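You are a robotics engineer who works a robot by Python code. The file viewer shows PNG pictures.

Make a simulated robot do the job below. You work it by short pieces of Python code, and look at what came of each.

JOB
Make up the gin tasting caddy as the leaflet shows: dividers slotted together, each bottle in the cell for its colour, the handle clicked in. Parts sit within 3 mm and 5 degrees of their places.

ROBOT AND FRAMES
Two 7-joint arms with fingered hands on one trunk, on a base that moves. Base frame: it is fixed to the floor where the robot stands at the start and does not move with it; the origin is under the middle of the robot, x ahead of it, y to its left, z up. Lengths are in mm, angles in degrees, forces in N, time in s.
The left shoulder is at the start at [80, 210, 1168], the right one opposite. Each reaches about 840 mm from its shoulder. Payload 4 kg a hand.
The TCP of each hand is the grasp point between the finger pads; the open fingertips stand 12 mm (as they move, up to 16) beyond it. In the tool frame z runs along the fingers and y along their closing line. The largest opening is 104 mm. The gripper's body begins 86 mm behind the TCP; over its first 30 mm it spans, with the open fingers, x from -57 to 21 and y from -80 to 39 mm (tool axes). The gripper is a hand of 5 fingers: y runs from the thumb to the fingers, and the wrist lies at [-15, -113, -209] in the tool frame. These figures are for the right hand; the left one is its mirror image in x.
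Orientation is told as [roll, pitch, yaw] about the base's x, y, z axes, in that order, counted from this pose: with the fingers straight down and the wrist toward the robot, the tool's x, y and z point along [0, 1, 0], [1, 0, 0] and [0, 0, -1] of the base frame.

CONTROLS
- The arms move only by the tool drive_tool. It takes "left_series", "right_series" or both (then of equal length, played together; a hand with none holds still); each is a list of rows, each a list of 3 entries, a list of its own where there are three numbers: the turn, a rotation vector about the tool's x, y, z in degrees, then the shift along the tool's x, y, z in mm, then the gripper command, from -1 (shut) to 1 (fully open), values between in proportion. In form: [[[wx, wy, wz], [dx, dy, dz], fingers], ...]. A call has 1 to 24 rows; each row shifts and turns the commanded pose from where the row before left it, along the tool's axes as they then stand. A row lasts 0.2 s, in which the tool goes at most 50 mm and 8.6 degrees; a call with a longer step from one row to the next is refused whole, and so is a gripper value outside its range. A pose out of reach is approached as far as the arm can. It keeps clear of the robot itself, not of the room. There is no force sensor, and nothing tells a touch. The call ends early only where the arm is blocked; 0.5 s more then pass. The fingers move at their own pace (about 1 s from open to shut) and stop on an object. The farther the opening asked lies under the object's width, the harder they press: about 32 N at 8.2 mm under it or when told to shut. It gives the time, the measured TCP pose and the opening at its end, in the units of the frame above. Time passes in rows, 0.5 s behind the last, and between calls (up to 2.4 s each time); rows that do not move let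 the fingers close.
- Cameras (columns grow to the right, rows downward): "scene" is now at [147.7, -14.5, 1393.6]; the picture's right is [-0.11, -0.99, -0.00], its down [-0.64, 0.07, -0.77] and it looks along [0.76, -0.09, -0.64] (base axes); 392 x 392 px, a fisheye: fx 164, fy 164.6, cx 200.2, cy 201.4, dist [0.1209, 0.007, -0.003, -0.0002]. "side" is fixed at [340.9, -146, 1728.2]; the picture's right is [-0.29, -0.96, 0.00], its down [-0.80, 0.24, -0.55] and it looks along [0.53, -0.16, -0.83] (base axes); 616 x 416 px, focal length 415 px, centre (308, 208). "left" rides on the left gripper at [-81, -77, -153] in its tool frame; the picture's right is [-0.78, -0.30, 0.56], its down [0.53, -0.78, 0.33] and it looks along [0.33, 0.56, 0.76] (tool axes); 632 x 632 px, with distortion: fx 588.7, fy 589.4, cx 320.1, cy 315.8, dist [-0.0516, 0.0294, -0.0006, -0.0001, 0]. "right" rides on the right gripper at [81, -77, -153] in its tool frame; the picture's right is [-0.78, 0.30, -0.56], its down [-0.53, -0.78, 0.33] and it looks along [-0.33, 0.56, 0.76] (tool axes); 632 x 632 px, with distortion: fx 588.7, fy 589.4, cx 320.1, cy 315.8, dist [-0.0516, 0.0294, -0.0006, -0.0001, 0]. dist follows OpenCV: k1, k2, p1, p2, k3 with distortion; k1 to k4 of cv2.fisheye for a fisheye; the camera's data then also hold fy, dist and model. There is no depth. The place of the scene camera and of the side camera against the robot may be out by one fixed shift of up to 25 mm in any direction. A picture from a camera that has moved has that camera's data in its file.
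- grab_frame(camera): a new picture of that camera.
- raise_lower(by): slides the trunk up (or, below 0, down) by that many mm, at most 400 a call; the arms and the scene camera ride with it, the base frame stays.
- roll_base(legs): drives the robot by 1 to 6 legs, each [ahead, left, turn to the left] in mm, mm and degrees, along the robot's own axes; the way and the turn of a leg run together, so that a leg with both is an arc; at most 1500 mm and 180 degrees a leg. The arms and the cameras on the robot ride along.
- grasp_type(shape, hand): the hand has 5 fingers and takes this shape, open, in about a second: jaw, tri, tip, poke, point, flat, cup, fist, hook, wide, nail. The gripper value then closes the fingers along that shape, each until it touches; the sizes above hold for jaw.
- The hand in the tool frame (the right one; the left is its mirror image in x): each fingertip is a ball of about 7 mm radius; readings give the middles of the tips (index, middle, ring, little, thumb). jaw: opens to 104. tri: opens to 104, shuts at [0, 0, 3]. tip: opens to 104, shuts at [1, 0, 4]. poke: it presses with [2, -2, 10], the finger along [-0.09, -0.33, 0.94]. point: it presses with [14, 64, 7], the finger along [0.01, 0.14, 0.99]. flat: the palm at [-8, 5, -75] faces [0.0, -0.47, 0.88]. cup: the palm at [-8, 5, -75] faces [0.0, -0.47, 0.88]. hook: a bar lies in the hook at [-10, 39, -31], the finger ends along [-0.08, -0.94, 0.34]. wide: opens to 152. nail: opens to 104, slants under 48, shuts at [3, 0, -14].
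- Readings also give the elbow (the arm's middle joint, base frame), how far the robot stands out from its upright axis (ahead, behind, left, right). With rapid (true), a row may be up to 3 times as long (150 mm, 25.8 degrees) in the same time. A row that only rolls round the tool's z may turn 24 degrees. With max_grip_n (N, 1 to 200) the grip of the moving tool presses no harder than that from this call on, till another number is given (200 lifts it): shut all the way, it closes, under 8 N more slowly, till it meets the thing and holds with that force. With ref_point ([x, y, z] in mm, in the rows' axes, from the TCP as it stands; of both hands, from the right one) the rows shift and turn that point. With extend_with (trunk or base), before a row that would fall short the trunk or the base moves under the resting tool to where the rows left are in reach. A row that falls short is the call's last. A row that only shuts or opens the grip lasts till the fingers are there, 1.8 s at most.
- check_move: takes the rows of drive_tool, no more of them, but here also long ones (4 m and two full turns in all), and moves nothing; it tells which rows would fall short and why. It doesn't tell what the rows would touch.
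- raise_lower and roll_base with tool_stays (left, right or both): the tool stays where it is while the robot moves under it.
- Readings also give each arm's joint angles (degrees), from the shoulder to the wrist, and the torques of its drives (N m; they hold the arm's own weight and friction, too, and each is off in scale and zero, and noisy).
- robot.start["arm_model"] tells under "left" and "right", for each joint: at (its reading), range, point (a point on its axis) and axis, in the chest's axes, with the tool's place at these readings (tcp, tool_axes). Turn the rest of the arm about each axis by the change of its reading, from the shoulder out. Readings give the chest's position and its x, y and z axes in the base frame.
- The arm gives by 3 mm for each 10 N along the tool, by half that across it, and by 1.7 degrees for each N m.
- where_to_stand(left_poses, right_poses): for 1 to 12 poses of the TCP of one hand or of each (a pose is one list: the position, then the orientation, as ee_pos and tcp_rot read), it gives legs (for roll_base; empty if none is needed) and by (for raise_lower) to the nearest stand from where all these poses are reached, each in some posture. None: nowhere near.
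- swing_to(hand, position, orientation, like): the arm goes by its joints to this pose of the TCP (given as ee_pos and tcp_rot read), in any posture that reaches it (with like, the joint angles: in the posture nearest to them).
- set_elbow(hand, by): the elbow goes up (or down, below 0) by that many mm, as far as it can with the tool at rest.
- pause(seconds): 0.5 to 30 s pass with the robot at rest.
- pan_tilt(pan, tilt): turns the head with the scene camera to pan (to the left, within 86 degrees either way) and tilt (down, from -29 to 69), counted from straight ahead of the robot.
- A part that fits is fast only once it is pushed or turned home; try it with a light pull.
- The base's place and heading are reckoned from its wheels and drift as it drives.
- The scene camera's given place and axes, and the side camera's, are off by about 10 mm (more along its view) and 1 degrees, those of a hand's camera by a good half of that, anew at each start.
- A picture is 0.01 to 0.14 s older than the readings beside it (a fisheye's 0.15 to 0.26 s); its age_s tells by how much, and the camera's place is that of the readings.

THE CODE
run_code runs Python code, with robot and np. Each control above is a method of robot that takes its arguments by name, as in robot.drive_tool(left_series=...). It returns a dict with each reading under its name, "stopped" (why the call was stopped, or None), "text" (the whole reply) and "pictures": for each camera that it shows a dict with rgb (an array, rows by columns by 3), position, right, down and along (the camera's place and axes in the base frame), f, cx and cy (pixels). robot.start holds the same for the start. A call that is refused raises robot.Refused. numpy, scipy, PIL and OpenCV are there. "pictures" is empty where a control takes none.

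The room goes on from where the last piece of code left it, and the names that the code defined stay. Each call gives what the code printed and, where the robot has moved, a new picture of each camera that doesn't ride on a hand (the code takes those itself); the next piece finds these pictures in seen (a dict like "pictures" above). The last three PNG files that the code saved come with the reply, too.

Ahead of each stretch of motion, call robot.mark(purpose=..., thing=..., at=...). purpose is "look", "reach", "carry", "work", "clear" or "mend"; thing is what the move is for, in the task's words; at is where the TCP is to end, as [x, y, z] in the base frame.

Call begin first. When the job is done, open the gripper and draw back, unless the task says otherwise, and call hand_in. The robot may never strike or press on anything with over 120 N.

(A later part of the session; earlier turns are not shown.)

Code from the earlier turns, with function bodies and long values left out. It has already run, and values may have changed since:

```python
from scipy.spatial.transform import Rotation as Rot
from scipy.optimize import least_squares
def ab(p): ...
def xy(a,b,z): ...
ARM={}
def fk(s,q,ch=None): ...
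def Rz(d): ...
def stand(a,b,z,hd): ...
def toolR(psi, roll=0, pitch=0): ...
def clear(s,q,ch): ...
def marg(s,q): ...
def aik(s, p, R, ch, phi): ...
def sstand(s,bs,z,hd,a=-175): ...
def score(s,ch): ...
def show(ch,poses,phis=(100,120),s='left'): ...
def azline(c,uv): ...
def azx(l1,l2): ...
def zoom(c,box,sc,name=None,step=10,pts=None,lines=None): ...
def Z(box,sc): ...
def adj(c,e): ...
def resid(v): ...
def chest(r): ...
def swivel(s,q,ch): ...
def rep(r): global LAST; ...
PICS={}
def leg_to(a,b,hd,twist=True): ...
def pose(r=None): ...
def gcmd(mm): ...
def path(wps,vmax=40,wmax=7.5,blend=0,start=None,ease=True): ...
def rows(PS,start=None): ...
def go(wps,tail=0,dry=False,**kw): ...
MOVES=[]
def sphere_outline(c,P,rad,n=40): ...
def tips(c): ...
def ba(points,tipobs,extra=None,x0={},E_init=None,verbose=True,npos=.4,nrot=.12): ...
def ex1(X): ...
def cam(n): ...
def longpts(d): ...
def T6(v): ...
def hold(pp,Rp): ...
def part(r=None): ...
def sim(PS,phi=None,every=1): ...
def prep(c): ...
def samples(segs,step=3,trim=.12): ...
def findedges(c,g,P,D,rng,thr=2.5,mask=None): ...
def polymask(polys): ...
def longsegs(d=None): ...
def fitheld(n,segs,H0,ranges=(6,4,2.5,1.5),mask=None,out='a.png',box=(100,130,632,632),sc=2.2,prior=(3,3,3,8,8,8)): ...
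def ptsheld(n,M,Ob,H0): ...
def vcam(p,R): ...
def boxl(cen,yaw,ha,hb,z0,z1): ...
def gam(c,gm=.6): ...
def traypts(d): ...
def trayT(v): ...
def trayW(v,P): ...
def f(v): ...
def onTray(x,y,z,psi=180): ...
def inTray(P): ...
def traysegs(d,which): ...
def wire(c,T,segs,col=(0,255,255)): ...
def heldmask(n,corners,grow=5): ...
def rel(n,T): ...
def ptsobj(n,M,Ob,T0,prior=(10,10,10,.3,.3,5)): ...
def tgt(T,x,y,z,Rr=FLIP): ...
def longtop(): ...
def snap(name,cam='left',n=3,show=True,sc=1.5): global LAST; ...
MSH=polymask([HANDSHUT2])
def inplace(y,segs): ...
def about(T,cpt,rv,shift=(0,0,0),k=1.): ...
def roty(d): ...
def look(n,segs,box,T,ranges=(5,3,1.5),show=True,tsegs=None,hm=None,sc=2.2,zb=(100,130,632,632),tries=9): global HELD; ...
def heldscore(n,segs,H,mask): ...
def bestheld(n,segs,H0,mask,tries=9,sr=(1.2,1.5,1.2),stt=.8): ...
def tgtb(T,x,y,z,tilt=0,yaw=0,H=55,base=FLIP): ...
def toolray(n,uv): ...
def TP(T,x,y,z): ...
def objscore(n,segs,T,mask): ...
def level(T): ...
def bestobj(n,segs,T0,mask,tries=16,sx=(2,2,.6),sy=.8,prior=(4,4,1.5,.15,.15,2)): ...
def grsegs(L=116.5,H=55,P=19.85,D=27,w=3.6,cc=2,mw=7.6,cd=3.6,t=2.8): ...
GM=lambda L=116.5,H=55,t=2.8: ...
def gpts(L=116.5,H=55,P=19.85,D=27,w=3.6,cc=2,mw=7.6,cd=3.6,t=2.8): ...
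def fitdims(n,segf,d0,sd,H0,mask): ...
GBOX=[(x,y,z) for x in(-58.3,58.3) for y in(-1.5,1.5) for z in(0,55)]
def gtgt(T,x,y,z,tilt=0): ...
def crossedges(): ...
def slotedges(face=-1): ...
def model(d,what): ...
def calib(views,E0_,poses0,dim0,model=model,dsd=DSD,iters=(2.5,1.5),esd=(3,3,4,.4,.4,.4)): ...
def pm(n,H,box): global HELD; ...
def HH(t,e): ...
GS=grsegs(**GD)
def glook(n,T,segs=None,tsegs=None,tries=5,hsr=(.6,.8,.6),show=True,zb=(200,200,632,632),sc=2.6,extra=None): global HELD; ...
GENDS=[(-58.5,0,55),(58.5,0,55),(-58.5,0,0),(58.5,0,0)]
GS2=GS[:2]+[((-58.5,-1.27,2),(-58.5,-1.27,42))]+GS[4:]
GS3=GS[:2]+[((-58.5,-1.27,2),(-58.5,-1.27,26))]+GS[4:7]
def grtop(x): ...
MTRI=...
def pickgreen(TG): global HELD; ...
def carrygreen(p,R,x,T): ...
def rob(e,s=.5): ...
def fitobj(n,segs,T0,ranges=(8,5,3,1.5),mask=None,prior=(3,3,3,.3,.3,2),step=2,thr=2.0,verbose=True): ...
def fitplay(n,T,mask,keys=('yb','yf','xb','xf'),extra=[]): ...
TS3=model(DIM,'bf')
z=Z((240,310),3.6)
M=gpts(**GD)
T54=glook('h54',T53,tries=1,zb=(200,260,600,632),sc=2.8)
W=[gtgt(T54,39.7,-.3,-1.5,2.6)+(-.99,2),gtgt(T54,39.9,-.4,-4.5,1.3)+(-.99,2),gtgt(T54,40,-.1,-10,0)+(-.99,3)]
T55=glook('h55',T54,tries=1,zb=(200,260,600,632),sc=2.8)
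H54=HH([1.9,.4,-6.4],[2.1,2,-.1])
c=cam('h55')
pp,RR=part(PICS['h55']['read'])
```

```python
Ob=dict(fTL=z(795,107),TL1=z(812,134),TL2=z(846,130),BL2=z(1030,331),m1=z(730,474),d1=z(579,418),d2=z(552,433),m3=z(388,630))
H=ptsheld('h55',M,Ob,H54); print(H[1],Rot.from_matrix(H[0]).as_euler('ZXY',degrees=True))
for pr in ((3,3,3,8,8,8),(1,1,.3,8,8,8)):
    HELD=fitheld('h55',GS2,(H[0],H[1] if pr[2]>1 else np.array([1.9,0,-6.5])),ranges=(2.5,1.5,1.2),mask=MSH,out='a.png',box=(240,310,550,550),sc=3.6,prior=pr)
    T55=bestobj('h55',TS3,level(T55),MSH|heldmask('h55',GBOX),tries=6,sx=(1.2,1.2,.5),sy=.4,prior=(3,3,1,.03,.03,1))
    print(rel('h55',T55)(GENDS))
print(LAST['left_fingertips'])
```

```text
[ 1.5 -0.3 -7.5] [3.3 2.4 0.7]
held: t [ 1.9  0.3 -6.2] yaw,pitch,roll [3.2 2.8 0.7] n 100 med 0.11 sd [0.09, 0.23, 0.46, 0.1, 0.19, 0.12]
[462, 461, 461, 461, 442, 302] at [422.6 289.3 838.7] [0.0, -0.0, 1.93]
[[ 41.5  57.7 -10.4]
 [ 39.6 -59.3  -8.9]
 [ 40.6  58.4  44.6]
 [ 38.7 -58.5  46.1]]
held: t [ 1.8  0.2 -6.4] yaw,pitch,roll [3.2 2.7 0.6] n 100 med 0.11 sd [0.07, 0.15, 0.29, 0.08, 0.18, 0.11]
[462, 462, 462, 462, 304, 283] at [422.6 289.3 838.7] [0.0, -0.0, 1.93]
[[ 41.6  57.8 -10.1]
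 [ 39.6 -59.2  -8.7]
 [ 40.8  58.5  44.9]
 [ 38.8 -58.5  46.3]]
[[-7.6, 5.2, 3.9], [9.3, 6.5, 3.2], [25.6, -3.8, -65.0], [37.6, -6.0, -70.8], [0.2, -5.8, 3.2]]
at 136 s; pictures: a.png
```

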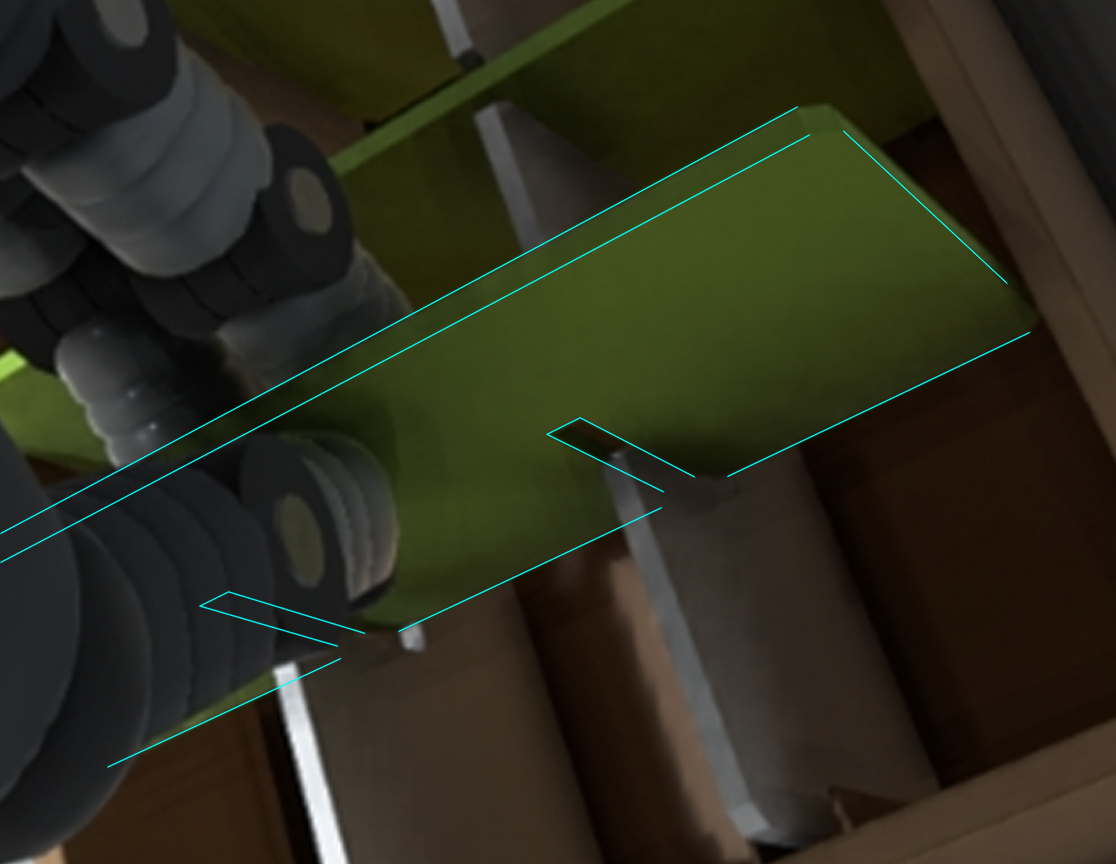

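```python
H55=HELD
t1=gtgt(T55,39.9,0,-15,0); t2=gtgt(T55,39.9,0,-28,0)
go([(t1[0],t1[1],-0.99,4),(t2[0],t2[1],-0.99,4)],tail=1)
snap('h56',show=False)
HELD=bestheld('h56',GS3,H55,MSH,16,sr=(1.2,1.5,1.2),stt=.6)
T56=bestobj('h56',TS3,level(T55),MSH|heldmask('h56',GBOX),tries=8,sx=(1.2,1.2,.5),sy=.4,prior=(3,3,1,.03,.03,1))
print(rel('h56',T56)(GENDS)); print(LAST['left_joint torques'])
c=cam('h56'); pp,RR=part(PICS['h56']['read'])
zoom(gam(PICS['h56'],.7),(200,260,600,632),2.8,'a.png',lines=wire(c,(RR,pp),GS,(255,255,0)))
```

```text
t 137.8 stopped: None | tcp [725.2 -37.3 859. ] ab [423.8 329.  859. ] rot [-0.8, -2.4, 124.2] open 0.0
   q [  68.    93.7 -130.1   84.4  -98.4   86.6  -20.3] phi 124 {'up': 137, 'fore': 91, 'hand': 104, 'cam': 219} chest [-166.   467.  1224.1] base [271.4, -443.1, -16.4]
   rows 7 err [-1.6 -1.1 -0.3] [-0.2 -0.2  0. ]
   camera reading differs by [ 2.1  1.  -0.7]
[56, 55, 55, 55, 55, 55, 55, 55, 54, 53, 53, 53, 45, 40, 39, 32] held: t [ 1.1  0.7 -5. ] yaw,pitch,roll [3.1 3.  1.1] n 58 med 0.09 sd [0.46, 1.38, 2.79, 0.47, 0.44, 0.2]
[434, 434, 434, 433, 430, 430, 429, 428] at [422.2 288.8 837.4] [0.01, -0.01, 1.78]
[[ 40.2  58.5 -29. ]
 [ 40.7 -58.5 -28.3]
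 [ 39.6  58.8  26. ]
 [ 40.2 -58.1  26.7]]
[-0.43, 12.05, 2.21, -0.36, -0.19, 0.94, 0.1]
at 138 s; pictures: scene, side, a.png
```

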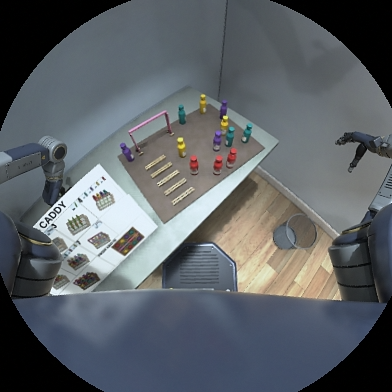

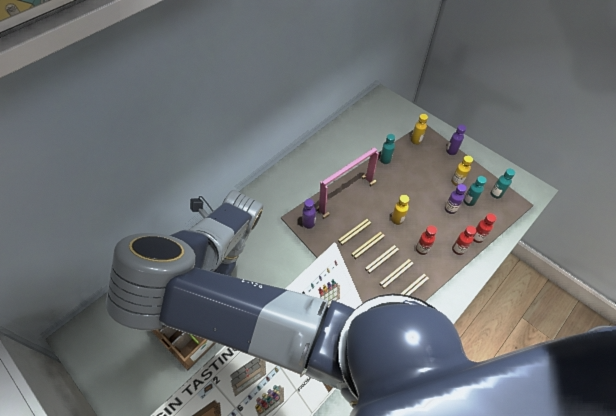

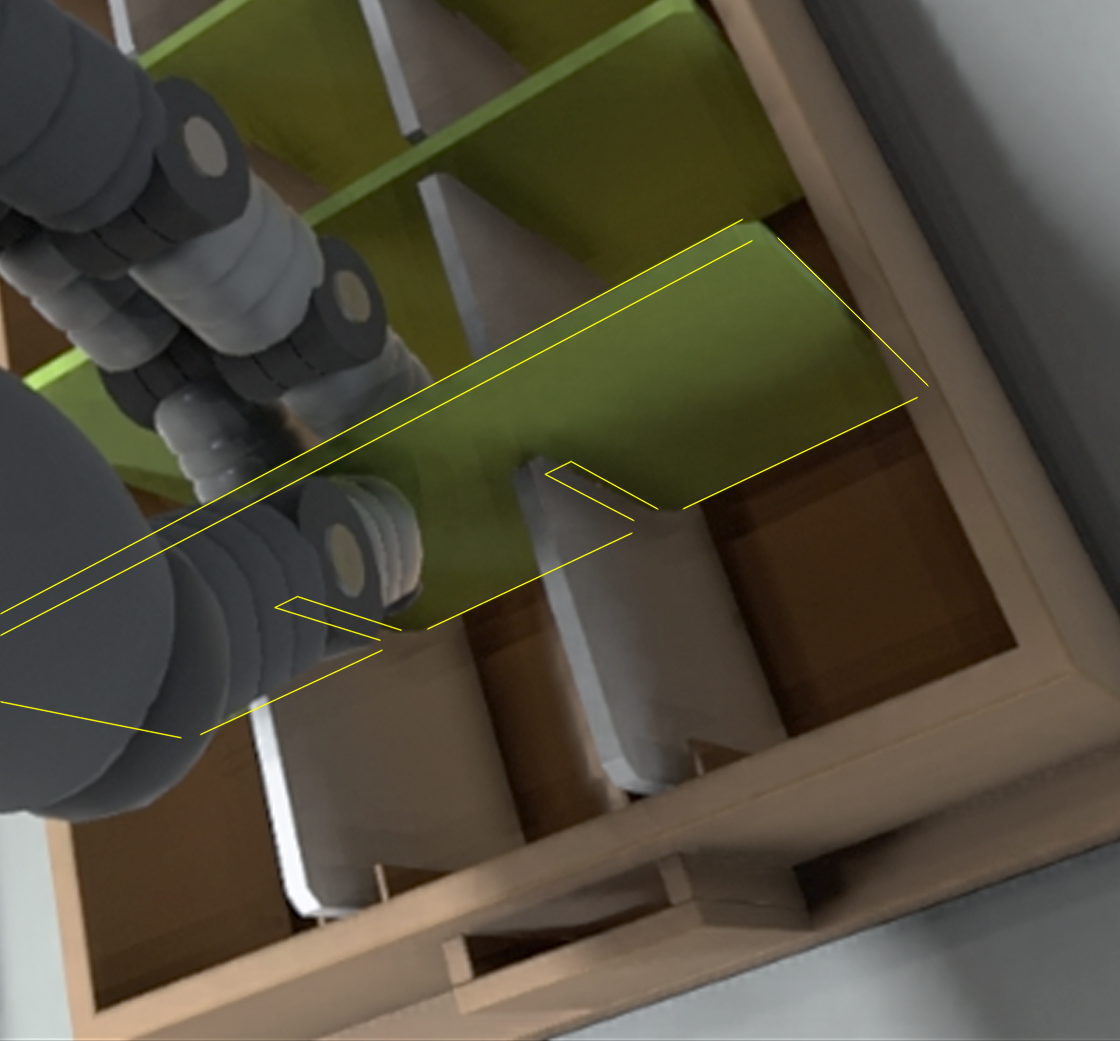

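```python
p,R=pose()
go([(p+[0,0,-19],R,-.99,4.5)],tail=1)
snap('h57',show=False)
T57=bestobj('h57',TS3,level(T56),MSH|heldmask('h57',GBOX),tries=8,sx=(1.2,1.2,.5),sy=.4,prior=(3,3,1,.03,.03,1))
print(LAST['left_joint torques'])
zoom(gam(PICS['h57'],.7),(200,160,632,632),2.3,'a.png',lines=wire(cam('h57'),T57,grtop(0)+grtop(-40)+grtop(40)))
```

```text
t 139.4 stopped: None | tcp [724.9 -37.  839.8] ab [423.7 328.6 839.8] rot [-1.0, -2.5, 124.2] open 0.0
   q [  69.2   89.8 -128.1   82.9 -102.4   88.2  -20.5] phi 120 {'up': 116, 'fore': 80, 'hand': 105, 'cam': 222} chest [-166.6  466.9 1219.1] base [271.4, -443.1, -16.4]
   rows 7 err [-1.4 -0.2  0.2] [ 0.2 -0.  -0. ]
   camera reading differs by [1.9 0.8 1.8]
[419, 418, 418, 418, 418, 418, 324, 288] at [421.9 289.  837.5] [0.0, -0.01, 1.89]
[-0.66, 12.1, 2.24, 0.28, 0.0, 0.6, 0.1]
at 139 s; pictures: scene, side, a.png
```

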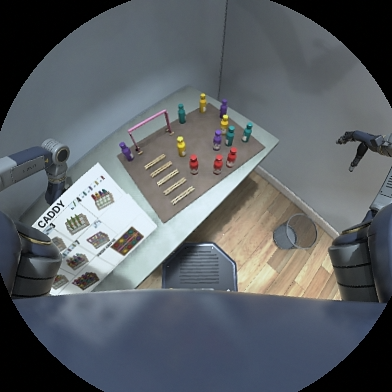

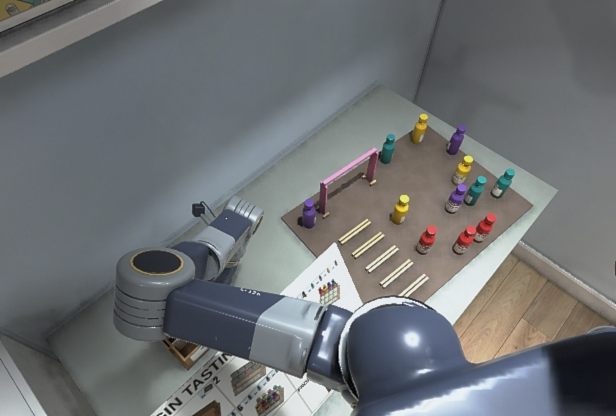

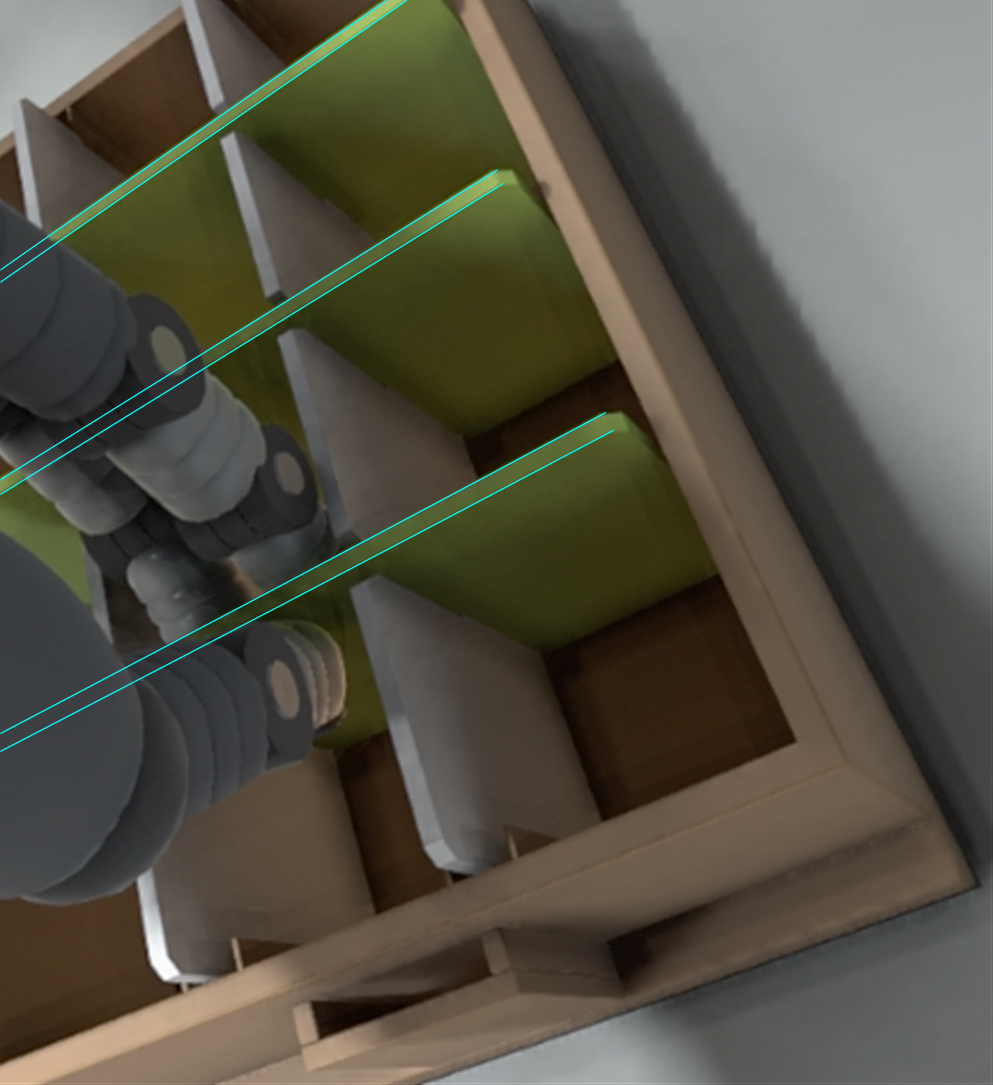

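```python
print(ARM['left']['range'] if 'range' in ARM['left'] else ARM['left'].keys())
print({k:np.round(v,1).tolist() if hasattr(v,'shape') else v for k,v in ARM['left'].items()})
BOT=dict(P1=(422,643),P2=(293,1114),P3=(180,943),T1=(412,950),T2=(159,1000),T3=(118,1071),Y1=(395,1077),Y2=(220,1032),Y3=(263,814),R1=(164,789),R2=(97,853),R3=(82,916))
def feas(ch,p,psi,phis=(60,75,90,105,120,135),mm=5,cl=25):
    out=[]
    for phi in phis:
        for q in aik('left',p,toolR(psi),ch,phi):
            if marg('left',q)>mm and min(clear('left',q,ch).values())>cl: out.append((phi,int(np.sign(q[5]))))
    return out
def tab(ch,pts,psis=range(-90,200,15),**k):
    print('      ',' '.join(f'{s:5d}' for s in psis))
    for n,p in pts.items():
        row=[]
        for s in psis:
            o=feas(ch,p,s,**k); a=sum(1 for x in o if x[1]>0); b=sum(1 for x in o if x[1]<0); row.append(f'{a or "."}/{b or "."}'.rjust(5))
        print(n.ljust(6),' '.join(row))
PTS={k:xy(*v,885) for k,v in BOT.items()}
PTS.update(cBL=TP(T57,-60,40,50),cBR=TP(T57,60,40,50),cFL=TP(T57,-60,-40,50),cFR=TP(T57,60,-40,50),hBL=TP(T57,-60,40,165),hFR=TP(T57,60,-40,165))
tab(chest(LAST),PTS)
```

```text
dict_keys(['at', 'rng', 'pt', 'ax', 'tcp', 'T'])
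{'at': [-1.4, 22.8, 0.2, 126.8, -0.8, -112.5, 0.6], 'rng': [[-107.0, 107.0], [-66.0, 124.0], [-147.0, 147.0], [2.0, 147.0], [-164.0, 164.0], [-115.0, 115.0], [-172.0, 172.0]], 'pt': [[77.7, 211.4, 70.0], [77.8, 211.3, 0.0], [112.8, 210.4, -82.9], [176.1, 208.6, -284.1], [207.4, 208.2, -191.1], [310.4, 206.6, -15.1], [352.7, 206.6, -70.9]], 'ax': [[-0.0, 0.0, 1.0], [-0.0, -1.0, 0.0], [-0.4, 0.0, 0.9], [-0.0, -1.0, 0.0], [-0.5, 0.0, -0.9], [-0.0, -1.0, -0.0], [-0.6, 0.0, 0.8]], 'tcp': [424.5, 191.4, -224.0], 'T': [[0.0, 1.0, 0.0], [1.0, 0.0, -0.0], [-0.0, 0.0, -1.0]]}
         -90   -75   -60   -45   -30   -15     0    15    30    45    60    75    90   105   120   135   150   165   180   195
P1       4/3   4/4   4/4   4/4   4/4   4/4   4/4   4/4   4/4   4/4   4/4   4/4   3/3   3/3   2/.   ./.   ./.   2/2   5/5   5/4
P2       ./.   ./.   ./.   ./.   ./.   ./.   ./.   ./.   ./.   ./.   ./.   ./.   ./.   ./.   ./.   ./.   ./.   ./.   ./.   ./.
P3       4/4   4/4   4/4   4/4   5/6   5/6   6/6   ./.   ./.   ./.   ./.   ./.   ./.   ./.   ./.   ./.   ./.   ./.   ./.   ./.
T1       ./.   ./.   ./5   5/5   6/6   ./.   ./.   ./.   ./.   ./.   ./.   ./.   ./.   ./.   ./.   ./.   ./.   ./.   ./.   ./.
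T2       ./5   5/5   6/6   6/6   6/6   6/6   ./.   ./.   ./.   ./.   ./.   ./.   ./.   ./.   ./.   ./.   ./.   ./.   ./.   ./.
T3       ./.   ./.   ./.   ./.   ./.   ./.   ./.   ./.   ./.   ./.   ./.   ./.   ./.   ./.   ./.   ./.   ./.   ./.   ./.   ./.
Y1       ./.   ./.   ./.   ./.   ./.   ./.   ./.   ./.   ./.   ./.   ./.   ./.   ./.   ./.   ./.   ./.   ./.   ./.   ./.   ./.
Y2       6/6   2/6   6/6   6/6   ./.   ./.   ./.   ./.   ./.   ./.   ./.   ./.   ./.   ./.   ./.   ./.   ./.   ./.   ./.   ./.
Y3       2/4   4/4   4/4   4/4   4/4   4/4   4/4   4/4   4/4   4/4   4/4   3/3   ./.   ./.   ./.   ./.   ./.   ./.   5/4   4/3
R1       3/3   4/4   4/4   4/4   4/4   4/4   4/4   4/4   3/3   3/3   3/1   3/.   3/.   3/2   4/4   5/5   4/4   4/3   4/3   4/3
R2       4/4   4/4   4/4   4/4   4/4   5/5   5/5   4/4   4/4   3/3   2/2   ./.   ./.   ./.   ./.   ./.   6/5   6/5   4/3   4/3
R3       4/4   4/4   4/4   5/5   5/6   6/6   6/6   6/6   ./.   ./.   ./.   ./.   ./.   ./.   ./.   ./.   ./.   ./.   6/5   6/5
cBL      3/2   1/.   ./.   ./.   ./.   ./.   ./.   ./.   1/1   2/2   3/3   4/4   4/4   4/4   4/4   3/3   3/3   3/.   2/.   2/.
cBR      4/3   3/2   2/1   1/1   1/1   2/2   2/2   3/3   4/4   4/4   4/4   4/4   4/4   3/3   3/3   3/.   3/.   3/.   3/2   3/3
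cFL      ./.   ./.   ./.   ./.   ./.   ./.   ./.   ./.   ./.   ./.   ./.   2/2   3/3   4/4   3/3   3/.   3/.   3/.   3/2   3/3
cFR      ./.   ./.   ./.   ./.   ./.   ./.   ./.   ./.   ./.   ./.   ./.   4/4   3/3   3/.   3/.   3/.   3/1   3/3   4/4   4/4
hBL      3/2   ./.   ./.   ./.   ./.   ./.   ./.   ./.   ./.   ./.   1/1   3/3   3/3   3/3   2/2   2/2   1/1   1/.   ./.   ./.
hFR      ./.   ./.   ./.   ./.   ./.   ./.   ./.   ./.   1/1   3/3   2/2   2/2   1/1   1/1   1/.   2/.   2/.   2/2   2/2   3/3
at 139 s; pictures: none, as the robot has not moved
```

```python
print('right tcp',ab(LAST['right_ee_pos']),LAST['right_tcp_rot'],LAST['right_joint angles'],'elbow',ab(LAST['right_elbow']) if 'right_elbow' in LAST else [k for k in LAST])
print({k:v for k,v in LAST.items() if 'out' in k or 'stand' in k})
import time
def bestm(ch,p,psis,phis=(90,105,120,135),br=None):
    b=(-99,None)
    for s in psis:
        R=toolR(s)
        for phi in phis:
            for q in aik('left',p,R,ch,phi):
                if br is not None and np.sign(q[5])!=br: continue
                m=min(marg('left',q),q[3]-20)
                if m>b[0]:
                    m=min(m,(min(clear('left',q,ch).values())-15)/2)
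                    if m>b[0]: b=(m,s,phi,int(np.sign(q[5])))
    return b
t0=time.time()
KP=['P2','Y1','T3']; KC=['cBL','cFL','cFR','hBL']
for hd,a in ((-45,-165),(-35,-172),(-25,-175)):
  for z in (1200,1240,1280):
    for bs in (460,500,540,580):
        ch=sstand('left',bs,z,hd,a)
        o=[bestm(ch,PTS[k],(-60,-45,-30,-15),br=1) for k in KP]+[bestm(ch,PTS[k],(105,120,135),br=1) for k in KC]
        print(hd,z,bs,np.round(ab(ch[0])[:2]),[(round(x[0]),)+tuple(x[1:3]) for x in o])
print(time.time()-t0)
```

```text
right tcp [-248.6 1145.4  976.3] [0.0, 0.1, -16.7] [79.5, 48.5, -36.9, 85.3, 52.1, -90.9, -28.0] elbow [-395.6  838.  1010.9]
{"left joints allow a turn about the tool's z of": [140.0, -230.0], 'stands out': [506.0, 270.0, 557.0, 598.0]}
-45 1200 460 [-165.  554.] [(-13, -60, 90), (-99, None), (34, -60, 90), (20, 120, 120), (12, 120, 135), (22, 105, 120), (13, 120, 120)]
-45 1200 500 [-165.  594.] [(15, -60, 105), (7, -45, 90), (37, -45, 105), (19, 135, 120), (12, 135, 135), (19, 135, 120), (15, 135, 135)]
-45 1200 540 [-165.  634.] [(31, -60, 90), (24, -45, 90), (36, -30, 105), (20, 135, 120), (10, 135, 135), (15, 135, 120), (15, 135, 135)]
-45 1200 580 [-165.  674.] [(40, -60, 90), (37, -45, 90), (35, -45, 105), (14, 120, 120), (8, 135, 135), (12, 120, 135), (15, 120, 135)]
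-45 1240 460 [-165.  554.] [(-99, None), (-99, None), (30, -60, 90), (21, 120, 120), (12, 135, 120), (22, 135, 120), (17, 120, 120)]
-45 1240 500 [-165.  594.] [(10, -60, 90), (1, -45, 105), (36, -45, 105), (22, 135, 120), (10, 135, 135), (21, 135, 120), (15, 120, 120)]
-45 1240 540 [-165.  634.] [(27, -60, 90), (20, -45, 105), (35, -30, 105), (17, 135, 105), (10, 135, 135), (16, 135, 120), (14, 120, 135)]
-45 1240 580 [-165.  674.] [(37, -60, 90), (34, -45, 90), (34, -30, 105), (16, 120, 120), (10, 135, 135), (13, 135, 120), (16, 135, 120)]
-45 1280 460 [-165.  554.] [(-99, None), (-99, None), (25, -60, 105), (22, 135, 120), (14, 135, 120), (20, 105, 105), (19, 120, 120)]
-45 1280 500 [-165.  594.] [(3, -60, 90), (-9, -45, 105), (34, -45, 105), (21, 120, 120), (11, 135, 120), (19, 135, 120), (16, 120, 120)]
-45 1280 540 [-165.  634.] [(22, -60, 90), (14, -45, 105), (33, -30, 105), (19, 120, 120), (8, 135, 120), (18, 135, 120), (17, 135, 120)]
-45 1280 580 [-165.  674.] [(35, -60, 90), (29, -45, 90), (32, -15, 105), (17, 120, 120), (8, 135, 135), (14, 135, 120), (15, 135, 120)]
-35 1200 460 [-172.  588.] [(-99, None), (-99, None), (33, -60, 90), (25, 105, 120), (22, 120, 120), (23, 105, 120), (17, 105, 120)]
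-35 1200 500 [-172.  628.] [(9, -60, 90), (-3, -45, 90), (37, -45, 105), (25, 105, 120), (20, 135, 120), (25, 105, 120), (17, 105, 120)]
-35 1200 540 [-172.  668.] [(27, -60, 90), (18, -45, 90), (37, -30, 105), (25, 105, 120), (20, 135, 120), (24, 105, 120), (19, 105, 120)]
-35 1200 580 [-172.  708.] [(37, -45, 105), (31, -45, 90), (36, -30, 105), (24, 105, 120), (18, 135, 120), (23, 120, 120), (20, 105, 120)]
-35 1240 460 [-172.  588.] [(-99, None), (-99, None), (29, -60, 90), (25, 105, 105), (22, 135, 120), (22, 120, 120), (21, 105, 120)]
-35 1240 500 [-172.  628.] [(4, -60, 90), (-12, -45, 90), (36, -45, 105), (25, 105, 105), (23, 135, 120), (22, 120, 120), (22, 105, 120)]
-35 1240 540 [-172.  668.] [(23, -60, 90), (13, -45, 105), (35, -30, 105), (24, 105, 105), (21, 135, 120), (22, 120, 120), (23, 105, 120)]
-35 1240 580 [-172.  708.] [(36, -60, 105), (28, -45, 90), (34, -30, 105), (24, 105, 120), (20, 135, 120), (22, 135, 120), (22, 105, 120)]
-35 1280 460 [-172.  588.] [(-99, None), (-99, None), (24, -60, 90), (29, 105, 105), (21, 135, 120), (20, 105, 105), (25, 105, 120)]
-35 1280 500 [-172.  628.] [(-6, -60, 105), (-99, None), (34, -45, 105), (27, 105, 105), (21, 135, 120), (22, 105, 105), (26, 105, 120)]
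-35 1280 540 [-172.  668.] [(17, -60, 105), (6, -45, 90), (33, -30, 105), (26, 105, 105), (22, 135, 120), (22, 105, 105), (24, 105, 120)]
-35 1280 580 [-172.  708.] [(31, -60, 90), (22, -45, 90), (32, -15, 105), (19, 105, 90), (22, 135, 120), (21, 120, 105), (23, 105, 120)]
-25 1200 460 [-175.  619.] [(-99, None), (-99, None), (31, -60, 90), (25, 105, 120), (23, 120, 120), (23, 105, 120), (19, 105, 120)]
-25 1200 500 [-175.  659.] [(1, -60, 90), (-99, None), (37, -45, 105), (25, 105, 120), (25, 120, 120), (25, 105, 120), (20, 105, 120)]
-25 1200 540 [-175.  699.] [(21, -60, 90), (9, -45, 90), (37, -30, 105), (25, 105, 120), (24, 120, 120), (25, 105, 120), (21, 105, 120)]
-25 1200 580 [-175.  739.] [(35, -45, 90), (24, -45, 90), (36, -30, 105), (18, 105, 120), (22, 135, 120), (23, 120, 120), (22, 105, 105)]
-25 1240 460 [-175.  619.] [(-99, None), (-99, None), (27, -60, 90), (26, 105, 105), (23, 120, 120), (22, 120, 120), (23, 105, 120)]
-25 1240 500 [-175.  659.] [(-7, -60, 90), (-99, None), (36, -45, 105), (26, 105, 105), (23, 120, 120), (22, 120, 120), (24, 105, 120)]
-25 1240 540 [-175.  699.] [(17, -60, 90), (3, -45, 90), (36, -15, 105), (21, 105, 105), (24, 135, 120), (23, 120, 120), (25, 105, 120)]
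-25 1240 580 [-175.  739.] [(31, -60, 105), (20, -45, 90), (34, -30, 105), (13, 105, 90), (23, 120, 120), (23, 120, 120), (22, 105, 105)]
-25 1280 460 [-175.  619.] [(-99, None), (-99, None), (22, -60, 90), (26, 105, 105), (22, 120, 105), (21, 135, 120), (26, 105, 120)]
-25 1280 500 [-175.  659.] [(-99, None), (-99, None), (34, -60, 105), (22, 105, 105), (23, 120, 105), (22, 105, 105), (27, 105, 120)]
-25 1280 540 [-175.  699.] [(10, -60, 90), (-7, -45, 90), (33, -30, 105), (15, 105, 90), (22, 135, 105), (22, 105, 105), (26, 105, 120)]
-25 1280 580 [-175.  739.] [(26, -60, 90), (14, -45, 90), (32, -15, 105), (6, 105, 90), (22, 120, 120), (22, 120, 105), (20, 105, 90)]
7.768884658813477
at 139 s; pictures: none, as the robot has not moved
```

```python
def jac(q,ch):
    p,R,pts,axs=fk('left',q,ch); return p,R,np.vstack([np.cross(axs,p-pts).T/1000,axs.T])
def minnorm(q,PS,ch,Wt=None,sub=4,p0=None):
    q=np.array(q,float); out=[]
    p,R,_=jac(q,ch); off=(p-p0[0]) if p0 is not None else 0
    for p2,R2,g in PS:
        for k in range(sub*2):
            p,R,J=jac(q,ch); e=np.r_[(p2+off-p)/1000,Rot.from_matrix(R2@R.T).as_rotvec()]/max(1,sub-k)
            Wi=np.diag(1/(Wt(q) if Wt else np.ones(7)))
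            q=q+np.degrees(Wi@J.T@np.linalg.solve(J@Wi@J.T+1e-6*np.eye(6),e))
        out.append(q.copy())
    return out
for i,(q0,p0,PS,L) in enumerate(MOVES):
    d=np.linalg.norm(PS[-1][0]-p0[0])
    if d<60: continue
    ch=chest(L); q1=np.array(L['left_joint angles']); Q=minnorm(q0,PS,ch,p0=p0)
    cp=[min(aik('left',p,R,ch,swivel('left',q0,ch)) or [np.full(7,np.nan)],key=lambda x:np.abs(x-q1).max()) for p,R,g in PS]
    print(i,round(d),'phi0',round(swivel('left',q0,ch)),'real',round(swivel('left',q1,ch)),'minnorm',round(swivel('left',Q[-1],ch)),'| q0',np.round(q0).tolist(),'q1',np.round(q1).tolist(),'max j6 const',np.round(np.nanmax([c[5] for c in cp])), 'nan',int(np.isnan([c[5] for c in cp]).sum()))
```

```text
0 108 phi0 108 real 108 minnorm 108 | q0 [28.0, 102.0, -104.0, 86.0, -39.0, 78.0, 84.0] q1 [27.0, 91.0, -114.0, 89.0, -47.0, 65.0, 83.0] max j6 const 77.0 nan 0
1 76 phi0 108 real 108 minnorm 108 | q0 [27.0, 91.0, -114.0, 89.0, -47.0, 65.0, 83.0] q1 [24.0, 82.0, -120.0, 81.0, -52.0, 61.0, 77.0] max j6 const 65.0 nan 0
3 99 phi0 108 real 109 minnorm 109 | q0 [24.0, 81.0, -120.0, 81.0, -52.0, 60.0, 77.0] q1 [29.0, 94.0, -112.0, 90.0, -46.0, 67.0, 83.0] max j6 const 68.0 nan 0
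4 433 phi0 109 real 118 minnorm 120 | q0 [29.0, 94.0, -112.0, 90.0, -46.0, 67.0, 83.0] q1 [61.0, 88.0, -120.0, 46.0, -59.0, 112.0, 12.0] max j6 const 114.0 nan 0
5 82 phi0 118 real 121 minnorm 121 | q0 [61.0, 88.0, -120.0, 46.0, -59.0, 112.0, 12.0] q1 [66.0, 86.0, -124.0, 41.0, -64.0, 109.0, 2.0] max j6 const 111.0 nan 0
8 95 phi0 123 real 118 minnorm 118 | q0 [63.0, 79.0, -127.0, 33.0, -65.0, 104.0, -1.0] q1 [73.0, 93.0, -120.0, 58.0, -58.0, 101.0, 20.0] max j6 const 106.0 nan 0
9 415 phi0 118 real 108 minnorm 107 | q0 [73.0, 93.0, -120.0, 58.0, -58.0, 101.0, 20.0] q1 [29.0, 87.0, -113.0, 68.0, -47.0, 79.0, 67.0] max j6 const 101.0 nan 0
11 131 phi0 107 real 108 minnorm 108 | q0 [25.0, 80.0, -116.0, 64.0, -50.0, 75.0, 64.0] q1 [32.0, 94.0, -109.0, 66.0, -45.0, 89.0, 63.0] max j6 const 90.0 nan 0
12 412 phi0 108 real 119 minnorm 120 | q0 [32.0, 94.0, -109.0, 66.0, -45.0, 89.0, 63.0] q1 [76.0, 90.0, -123.0, 58.0, -60.0, 102.0, 17.0] max j6 const 107.0 nan 0
24 115 phi0 119 real 118 minnorm 118 | q0 [81.0, 84.0, -125.0, 53.0, -64.0, 95.0, 10.0] q1 [76.0, 95.0, -119.0, 65.0, -59.0, 101.0, 20.0] max j6 const 101.0 nan 0
25 427 phi0 118 real 108 minnorm 106 | q0 [76.0, 95.0, -119.0, 65.0, -59.0, 101.0, 20.0] q1 [30.0, 90.0, -113.0, 81.0, -48.0, 72.0, 75.0] max j6 const 101.0 nan 0
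26 64 phi0 107 real 107 minnorm 107 | q0 [30.0, 90.0, -113.0, 81.0, -48.0, 72.0, 75.0] q1 [27.0, 82.0, -117.0, 76.0, -51.0, 68.0, 71.0] max j6 const 72.0 nan 0
27 161 phi0 107 real 109 minnorm 109 | q0 [27.0, 82.0, -117.0, 76.0, -51.0, 68.0, 71.0] q1 [28.0, 94.0, -110.0, 62.0, -47.0, 97.0, 53.0] max j6 const 98.0 nan 0
28 461 phi0 109 real 126 minnorm 133 | q0 [28.0, 94.0, -110.0, 62.0, -47.0, 97.0, 53.0] q1 [84.0, 102.0, -128.0, 93.0, -104.0, 84.0, -35.0] max j6 const 112.0 nan 0
36 101 phi0 120 real 115 minnorm 114 | q0 [82.0, 89.0, -130.0, 88.0, -117.0, 84.0, -29.0] q1 [78.0, 96.0, -118.0, 90.0, -100.0, 96.0, -26.0] max j6 const 92.0 nan 0
37 412 phi0 115 real 104 minnorm 92 | q0 [78.0, 96.0, -118.0, 90.0, -100.0, 96.0, -26.0] q1 [29.0, 84.0, -109.0, 59.0, -52.0, 87.0, 62.0] max j6 const 106.0 nan 0
39 446 phi0 103 real 123 minnorm 128 | q0 [26.0, 78.0, -111.0, 54.0, -54.0, 83.0, 58.0] q1 [78.0, 100.0, -126.0, 94.0, -104.0, 88.0, -30.0] max j6 const 115.0 nan 3
45 81 phi0 120 real 116 minnorm 115 | q0 [75.0, 88.0, -129.0, 85.0, -110.0, 88.0, -28.0] q1 [77.0, 97.0, -119.0, 88.0, -97.0, 95.0, -24.0] max j6 const 93.0 nan 0
46 403 phi0 116 real 107 minnorm 95 | q0 [77.0, 97.0, -119.0, 88.0, -97.0, 95.0, -24.0] q1 [23.0, 84.0, -110.0, 43.0, -49.0, 93.0, 54.0] max j6 const 106.0 nan 0
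48 397 phi0 107 real 125 minnorm 128 | q0 [22.0, 78.0, -112.0, 38.0, -51.0, 90.0, 49.0] q1 [70.0, 100.0, -128.0, 91.0, -99.0, 88.0, -26.0] max j6 const 114.0 nan 0
at 139 s; pictures: none, as the robot has not moved
```

```python
DATA=[(q0,p0,PS,L) for (q0,p0,PS,L) in MOVES if np.linalg.norm(PS[-1][0]-p0[0])>60]
def mn(q,PS,ch,w,p0,kl=0,sub=2):
    q=np.array(q,float); out=[]; rg=ARM['left']['rng']; mid=rg.mean(1); hw=(rg[:,1]-rg[:,0])/2
    p,R,_=jac(q,ch); off=(p-p0[0]) if p0 is not None else 0
    for p2,R2,g in PS:
        for k in range(sub+1):
            p,R,J=jac(q,ch); e=np.r_[(p2+off-p)/1000,Rot.from_matrix(R2@R.T).as_rotvec()]/max(1,sub-k)
            u=np.clip(np.abs(q-mid)/hw,0,.995)
            Wi=np.diag(1/(w*(1+kl*u**8)))
            q=q+np.degrees(Wi@J.T@np.linalg.solve(J@Wi@J.T+1e-7*np.eye(6),e))
        out.append(q.copy())
    return out
def res(v):
    w=np.exp(np.r_[0,v[:6]]); r=[]
    for q0,p0,PS,L in DATA:
        ch=chest(L); r.append(swivel('left',mn(q0,PS,ch,w,p0,v[6])[-1],ch)-swivel('left',L['left_joint angles'],ch))
    return np.r_[r,v[:6]*.5,v[6]*.1]
t0=time.time()
s=least_squares(res,np.zeros(7),diff_step=None,x_scale=1,max_nfev=12,bounds=([-5]*6+[-.5],[5]*6+[20]),loss='soft_l1'); print(np.round(np.exp(s.x[:6]),2).tolist(),s.x[6],np.round(s.fun[:-7],1).tolist(),time.time()-t0)
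```

```text
[1.08, 0.68, 1.0, 0.48, 0.96, 0.9] -0.49999999962822395 [-0.4, 0.0, -0.3, 0.4, -0.1, 1.1, 0.7, 0.2, -0.3, -0.5, -0.1, 0.0, -0.4, 0.0, 0.2, -4.4, -2.0, -0.1, -4.5, -4.2] 48.76625990867615
at 139 s; pictures: none, as the robot has not moved
```

```python
WJ=np.exp(np.r_[0,s.x[:6]]); KL=0
def simq(q,PS,ch,every=2,w=None,quiet=False):
    Q=mn(q,PS,ch,WJ if w is None else w,None,KL); qp=np.array(q); worst=dict(m=999,up=999,fore=999,hand=999,cam=999,dq=0,j4=999)
    for i,(qn,(p,R,g)) in enumerate(zip(Q,PS)):
        c=clear('left',qn,ch); m=marg('left',qn); dq=np.abs(qn-qp).max(); qp=qn
        for k in c: worst[k]=min(worst[k],c[k])
        worst['m']=min(worst['m'],m); worst['dq']=max(worst['dq'],dq); worst['j4']=min(worst['j4'],qn[3])
        if not quiet and (i%every==0 or i==len(PS)-1): print(i,np.round(ab(p)),'psi',round(psiof(R)),np.round(qn).tolist(),'phi',round(swivel('left',qn,ch)),'m',round(m),'dq',round(dq),{k:round(v) for k,v in c.items()})
    return Q[-1],{k:round(v) for k,v in worst.items()}
def psiof(R):
    y=Rz(-29)@R[:,1]; s_=np.degrees(np.arctan2(y[1],y[0])); return s_ if s_>-120 else s_+360
chB=stand(-172,690,1240,-35); print('shoulder',ab(fk('left',ARM['left']['at'],chB)[2][1]))
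cell=lambda i,j,z,T=None: TP(T or T57,(-59.5,-20,20,59.5)[i],(39.5,0,-39.5)[j],z)
p0=cell(1,1,50); R0_=toolR(130)
q0=[q for q in aik('left',p0,R0_,chB,120) if q[5]>0][0]; print(q0)
W=[(p0+[0,0,45],R0_,0),(xy(420,480,965),toolR(100),0),(xy(360,700,975),toolR(40),0),(xy(220,1032,935),toolR(-30),0),(xy(220,1032,885),toolR(-30),0)]
PS=path(W,start=(p0,R0_),blend=.6,vmax=45,wmax=8); print(len(PS))
q1,w=simq(q0,PS,chB); print(w)
```

```text
shoulder [  12.9  561.5 1240. ]
[  78.8   87.4 -123.5   49.2  -95.7   89.9  -42.4]
25
0 [421. 269. 909.] psi 130 [80.0, 90.0, -123.0, 51.0, -95.0, 92.0, -43.0] phi 120 m 23 dq 3 {'up': 144, 'fore': 106, 'hand': 118, 'cam': 238}
2 [421. 332. 942.] psi 121 [79.0, 96.0, -120.0, 67.0, -95.0, 94.0, -38.0] phi 119 m 21 dq 9 {'up': 175, 'fore': 131, 'hand': 106, 'cam': 238}
4 [420. 417. 955.] psi 109 [74.0, 99.0, -117.0, 79.0, -96.0, 96.0, -33.0] phi 117 m 19 dq 5 {'up': 182, 'fore': 139, 'hand': 99, 'cam': 233}
6 [416. 495. 966.] psi 96 [67.0, 100.0, -115.0, 87.0, -98.0, 98.0, -31.0] phi 115 m 17 dq 4 {'up': 182, 'fore': 139, 'hand': 89, 'cam': 219}
8 [400. 552. 968.] psi 80 [63.0, 101.0, -114.0, 96.0, -102.0, 97.0, -33.0] phi 114 m 18 dq 4 {'up': 182, 'fore': 132, 'hand': 71, 'cam': 204}
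10 [385. 608. 971.] psi 65 [57.0, 101.0, -112.0, 102.0, -106.0, 96.0, -35.0] phi 112 m 19 dq 3 {'up': 180, 'fore': 137, 'hand': 74, 'cam': 211}
12 [370. 665. 973.] psi 50 [50.0, 100.0, -111.0, 106.0, -110.0, 95.0, -39.0] phi 111 m 20 dq 3 {'up': 177, 'fore': 147, 'hand': 98, 'cam': 236}
14 [349. 727. 972.] psi 34 [42.0, 99.0, -111.0, 107.0, -113.0, 94.0, -44.0] phi 110 m 21 dq 5 {'up': 171, 'fore': 158, 'hand': 138, 'cam': 274}
16 [318. 800. 963.] psi 19 [31.0, 97.0, -111.0, 105.0, -117.0, 92.0, -48.0] phi 108 m 23 dq 6 {'up': 163, 'fore': 169, 'hand': 196, 'cam': 328}
18 [287. 873. 954.] psi 3 [20.0, 95.0, -111.0, 101.0, -121.0, 88.0, -56.0] phi 107 m 27 dq 5 {'up': 162, 'fore': 181, 'hand': 261, 'cam': 385}
20 [256. 946. 945.] psi -12 [11.0, 93.0, -111.0, 94.0, -124.0, 82.0, -66.0] phi 106 m 31 dq 5 {'up': 168, 'fore': 193, 'hand': 327, 'cam': 442}
22 [ 226. 1018.  935.] psi -27 [2.0, 90.0, -110.0, 84.0, -126.0, 73.0, -78.0] phi 106 m 34 dq 6 {'up': 177, 'fore': 204, 'hand': 383, 'cam': 493}
24 [ 220. 1032.  885.] psi -30 [-1.0, 84.0, -114.0, 78.0, -131.0, 68.0, -78.0] phi 105 m 33 dq 3 {'up': 168, 'fore': 193, 'hand': 386, 'cam': 497}
{'m': 17, 'up': 144, 'fore': 106, 'hand': 69, 'cam': 204, 'dq': 9, 'j4': 51}
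at 139 s; pictures: none, as the robot has not moved
```

```python
p,R=pose(); ch=chest(LAST)
W=[(p+[0,0,1.5],R,gcmd(14),.75),(p+[0,0,37],R,gcmd(14),14),(xy(440,365,960),toolR(105),gcmd(36))]
PS=path(W,blend=.5); q1,w=simq(LAST['left_joint angles'],PS,ch,every=3); print(w)
for u in np.linspace(0,1,6):
    c_=stand(-167-5*u,467+223*u,1220,-45+10*u); pp=fk('left',q1,c_)
    print(round(u,1),np.round(ab(pp[0])),round(psiof(pp[1])),{k:round(v) for k,v in clear('left',q1,c_).items()},'right tcp',np.round(ab(fk('right',LAST['right_joint angles'],c_)[0])))
print(leg_to(-172,690,-35))
```

```text
0 [425. 329. 841.] psi 95 [69.0, 90.0, -128.0, 83.0, -102.0, 88.0, -20.0] phi 120 m 19 dq 0 {'up': 116, 'fore': 80, 'hand': 105, 'cam': 222}
3 [425. 329. 862.] psi 95 [70.0, 93.0, -126.0, 85.0, -101.0, 90.0, -21.0] phi 120 m 21 dq 2 {'up': 127, 'fore': 89, 'hand': 104, 'cam': 218}
6 [437. 357. 942.] psi 103 [68.0, 101.0, -118.0, 82.0, -88.0, 99.0, -21.0] phi 119 m 16 dq 6 {'up': 156, 'fore': 148, 'hand': 114, 'cam': 241}
7 [440. 365. 960.] psi 105 [67.0, 103.0, -117.0, 81.0, -85.0, 101.0, -21.0] phi 119 m 14 dq 3 {'up': 161, 'fore': 162, 'hand': 117, 'cam': 250}
{'m': 14, 'up': 116, 'fore': 80, 'hand': 103, 'cam': 217, 'dq': 6, 'j4': 81}
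0.0 [439. 360. 961.] 106 {'up': 162, 'fore': 162, 'hand': 116, 'cam': 249} right tcp [-243. 1145.  978.]
0.2 [434. 383. 961.] 108 {'up': 164, 'fore': 160, 'hand': 112, 'cam': 246} right tcp [-220. 1192.  978.]
0.4 [428. 407. 961.] 110 {'up': 167, 'fore': 157, 'hand': 107, 'cam': 242} right tcp [-198. 1238.  978.]
0.6 [421. 431. 961.] 112 {'up': 169, 'fore': 153, 'hand': 101, 'cam': 237} right tcp [-175. 1283.  978.]
0.8 [414. 455. 961.] 114 {'up': 172, 'fore': 150, 'hand': 94, 'cam': 231} right tcp [-152. 1328.  978.]
1.0 [406. 479. 961.] 116 {'up': 175, 'fore': 146, 'hand': 87, 'cam': 225} right tcp [-129. 1371.  978.]
[144.44033427301432, -174.31247438356382, 10.399999999999999]
at 139 s; pictures: none, as the robot has not moved
```

```python
robot.mark(purpose='clear',thing='third short green divider',at=[float(v) for v in xy(440,365,960)])
go(W,blend=.5,tail=1)
snap('h58',show=False)
TS5=TS3+grtop(-40)+grtop(0)+grtop(40)
T58=bestobj('h58',TS5,level(T57),MTRI,tries=10,sx=(1.5,1.5,.5),sy=.4,prior=(3,3,1,.03,.03,1))
zoom(gam(PICS['h58'],.7),(200,100,632,532),2.6,'a.png',lines=wire(cam('h58'),T58,grtop(0)+grtop(-40)+grtop(40)))
```

```text
t 142.5 stopped: None | tcp [757.7 -62.  960.6] ab [440.3 366.4 960.6] rot [0.2, -0.1, 133.9] open 33.3
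   q [  68.1  100.6 -113.9   80.6  -88.1  103.4  -21.3] phi 115 {'up': 154, 'fore': 158, 'hand': 117, 'cam': 250} chest [-165.7  467.2 1219.4] base [271.4, -443.1, -16.4]
   rows 9 err [ 0.9 -1.1  0.6] [-0.1  0.2 -0.1]
[920, 920, 919, 919, 919, 919, 918, 918] at [421.9 289.5 838. ] [0.01, -0.0, 1.77]
at 143 s; pictures: scene, side, a.png
```

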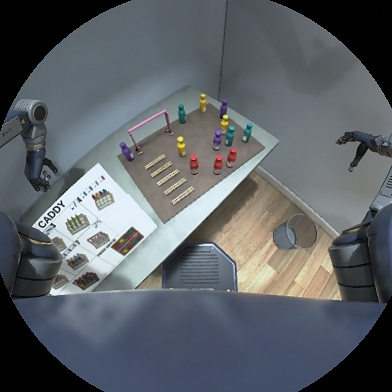

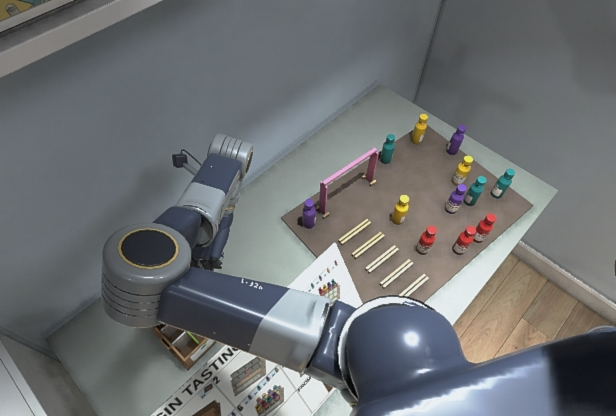

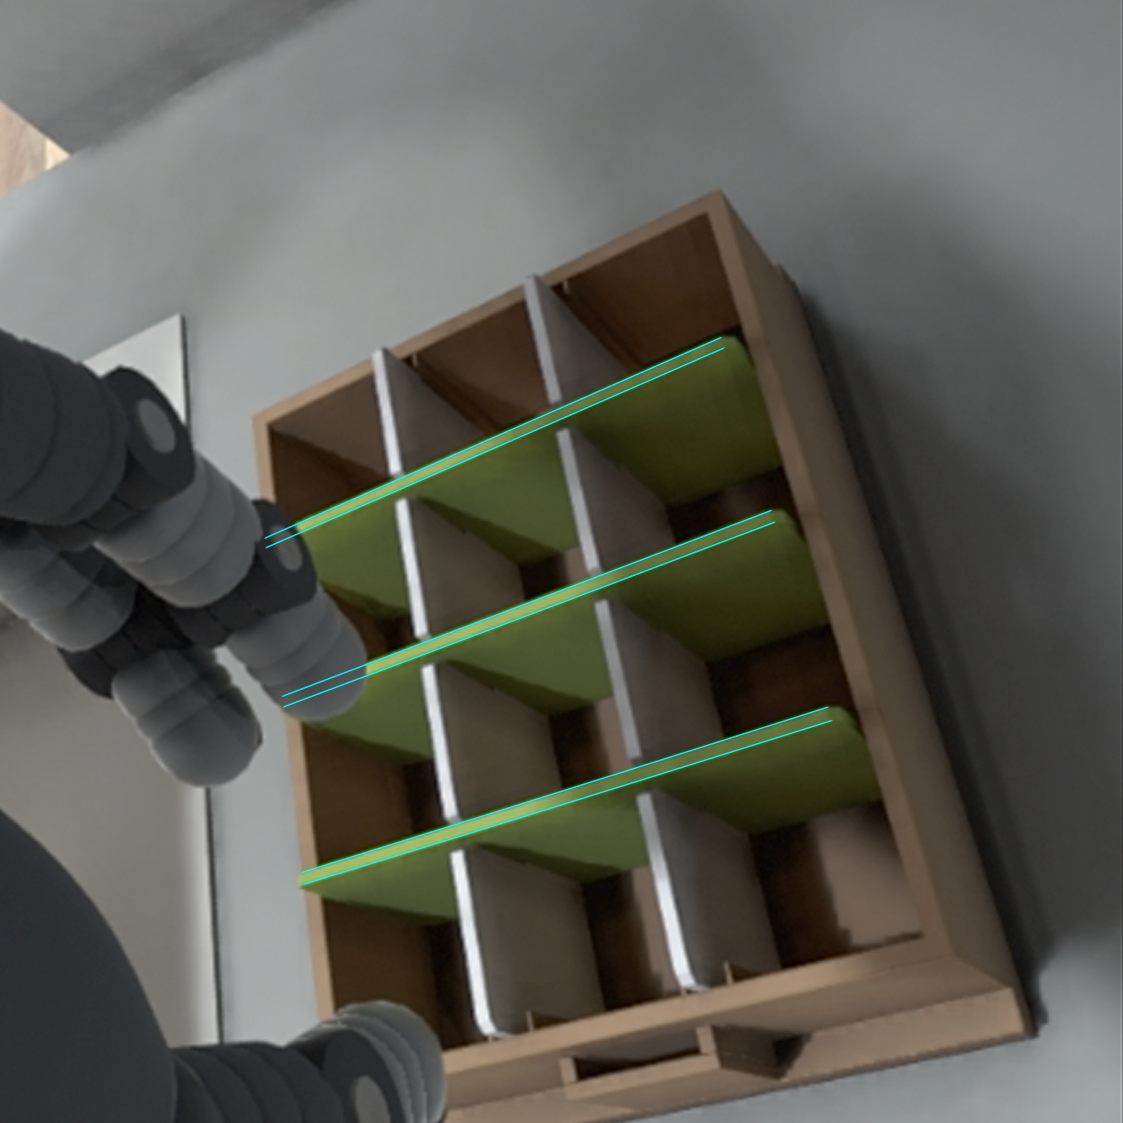

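```python
robot.mark(purpose='reach',thing='teal bottle for the back row',at=[float(v) for v in xy(412,950,885)])
r=robot.roll_base(legs=[leg_to(-172,690,-35)]); rep(r)
snap('h59',show=False)
T59=bestobj('h59',TS5,level(T58),MTRI,tries=30,sx=(5,5,1),sy=1,prior=(10,10,1.5,.03,.03,2))
zoom(gam(PICS['h59'],.7),(0,0,632,632),1.7,'a.png',lines=wire(cam('h59'),T59,TS5))
```

```text
t 145.6 stopped: None | tcp [ 786.3 -180.3  959.5] ab [407.9 483.7 959.5] rot [0.2, -0.2, 144.5] open 33.3
   q [  69.7   96.9 -108.9   80.7  -92.9  107.5  -21.4] phi 109 {'up': 148, 'fore': 133, 'hand': 89, 'cam': 226} chest [-169.4  693.2 1219.7] base [378.8, -641.1, -6.0]
[1034, 1033, 968, 735, 735, 735, 733, 726] at [419.1 288.4 837.5] [0.01, -0.01, 2.0]
at 146 s; pictures: scene, side, a.png
```

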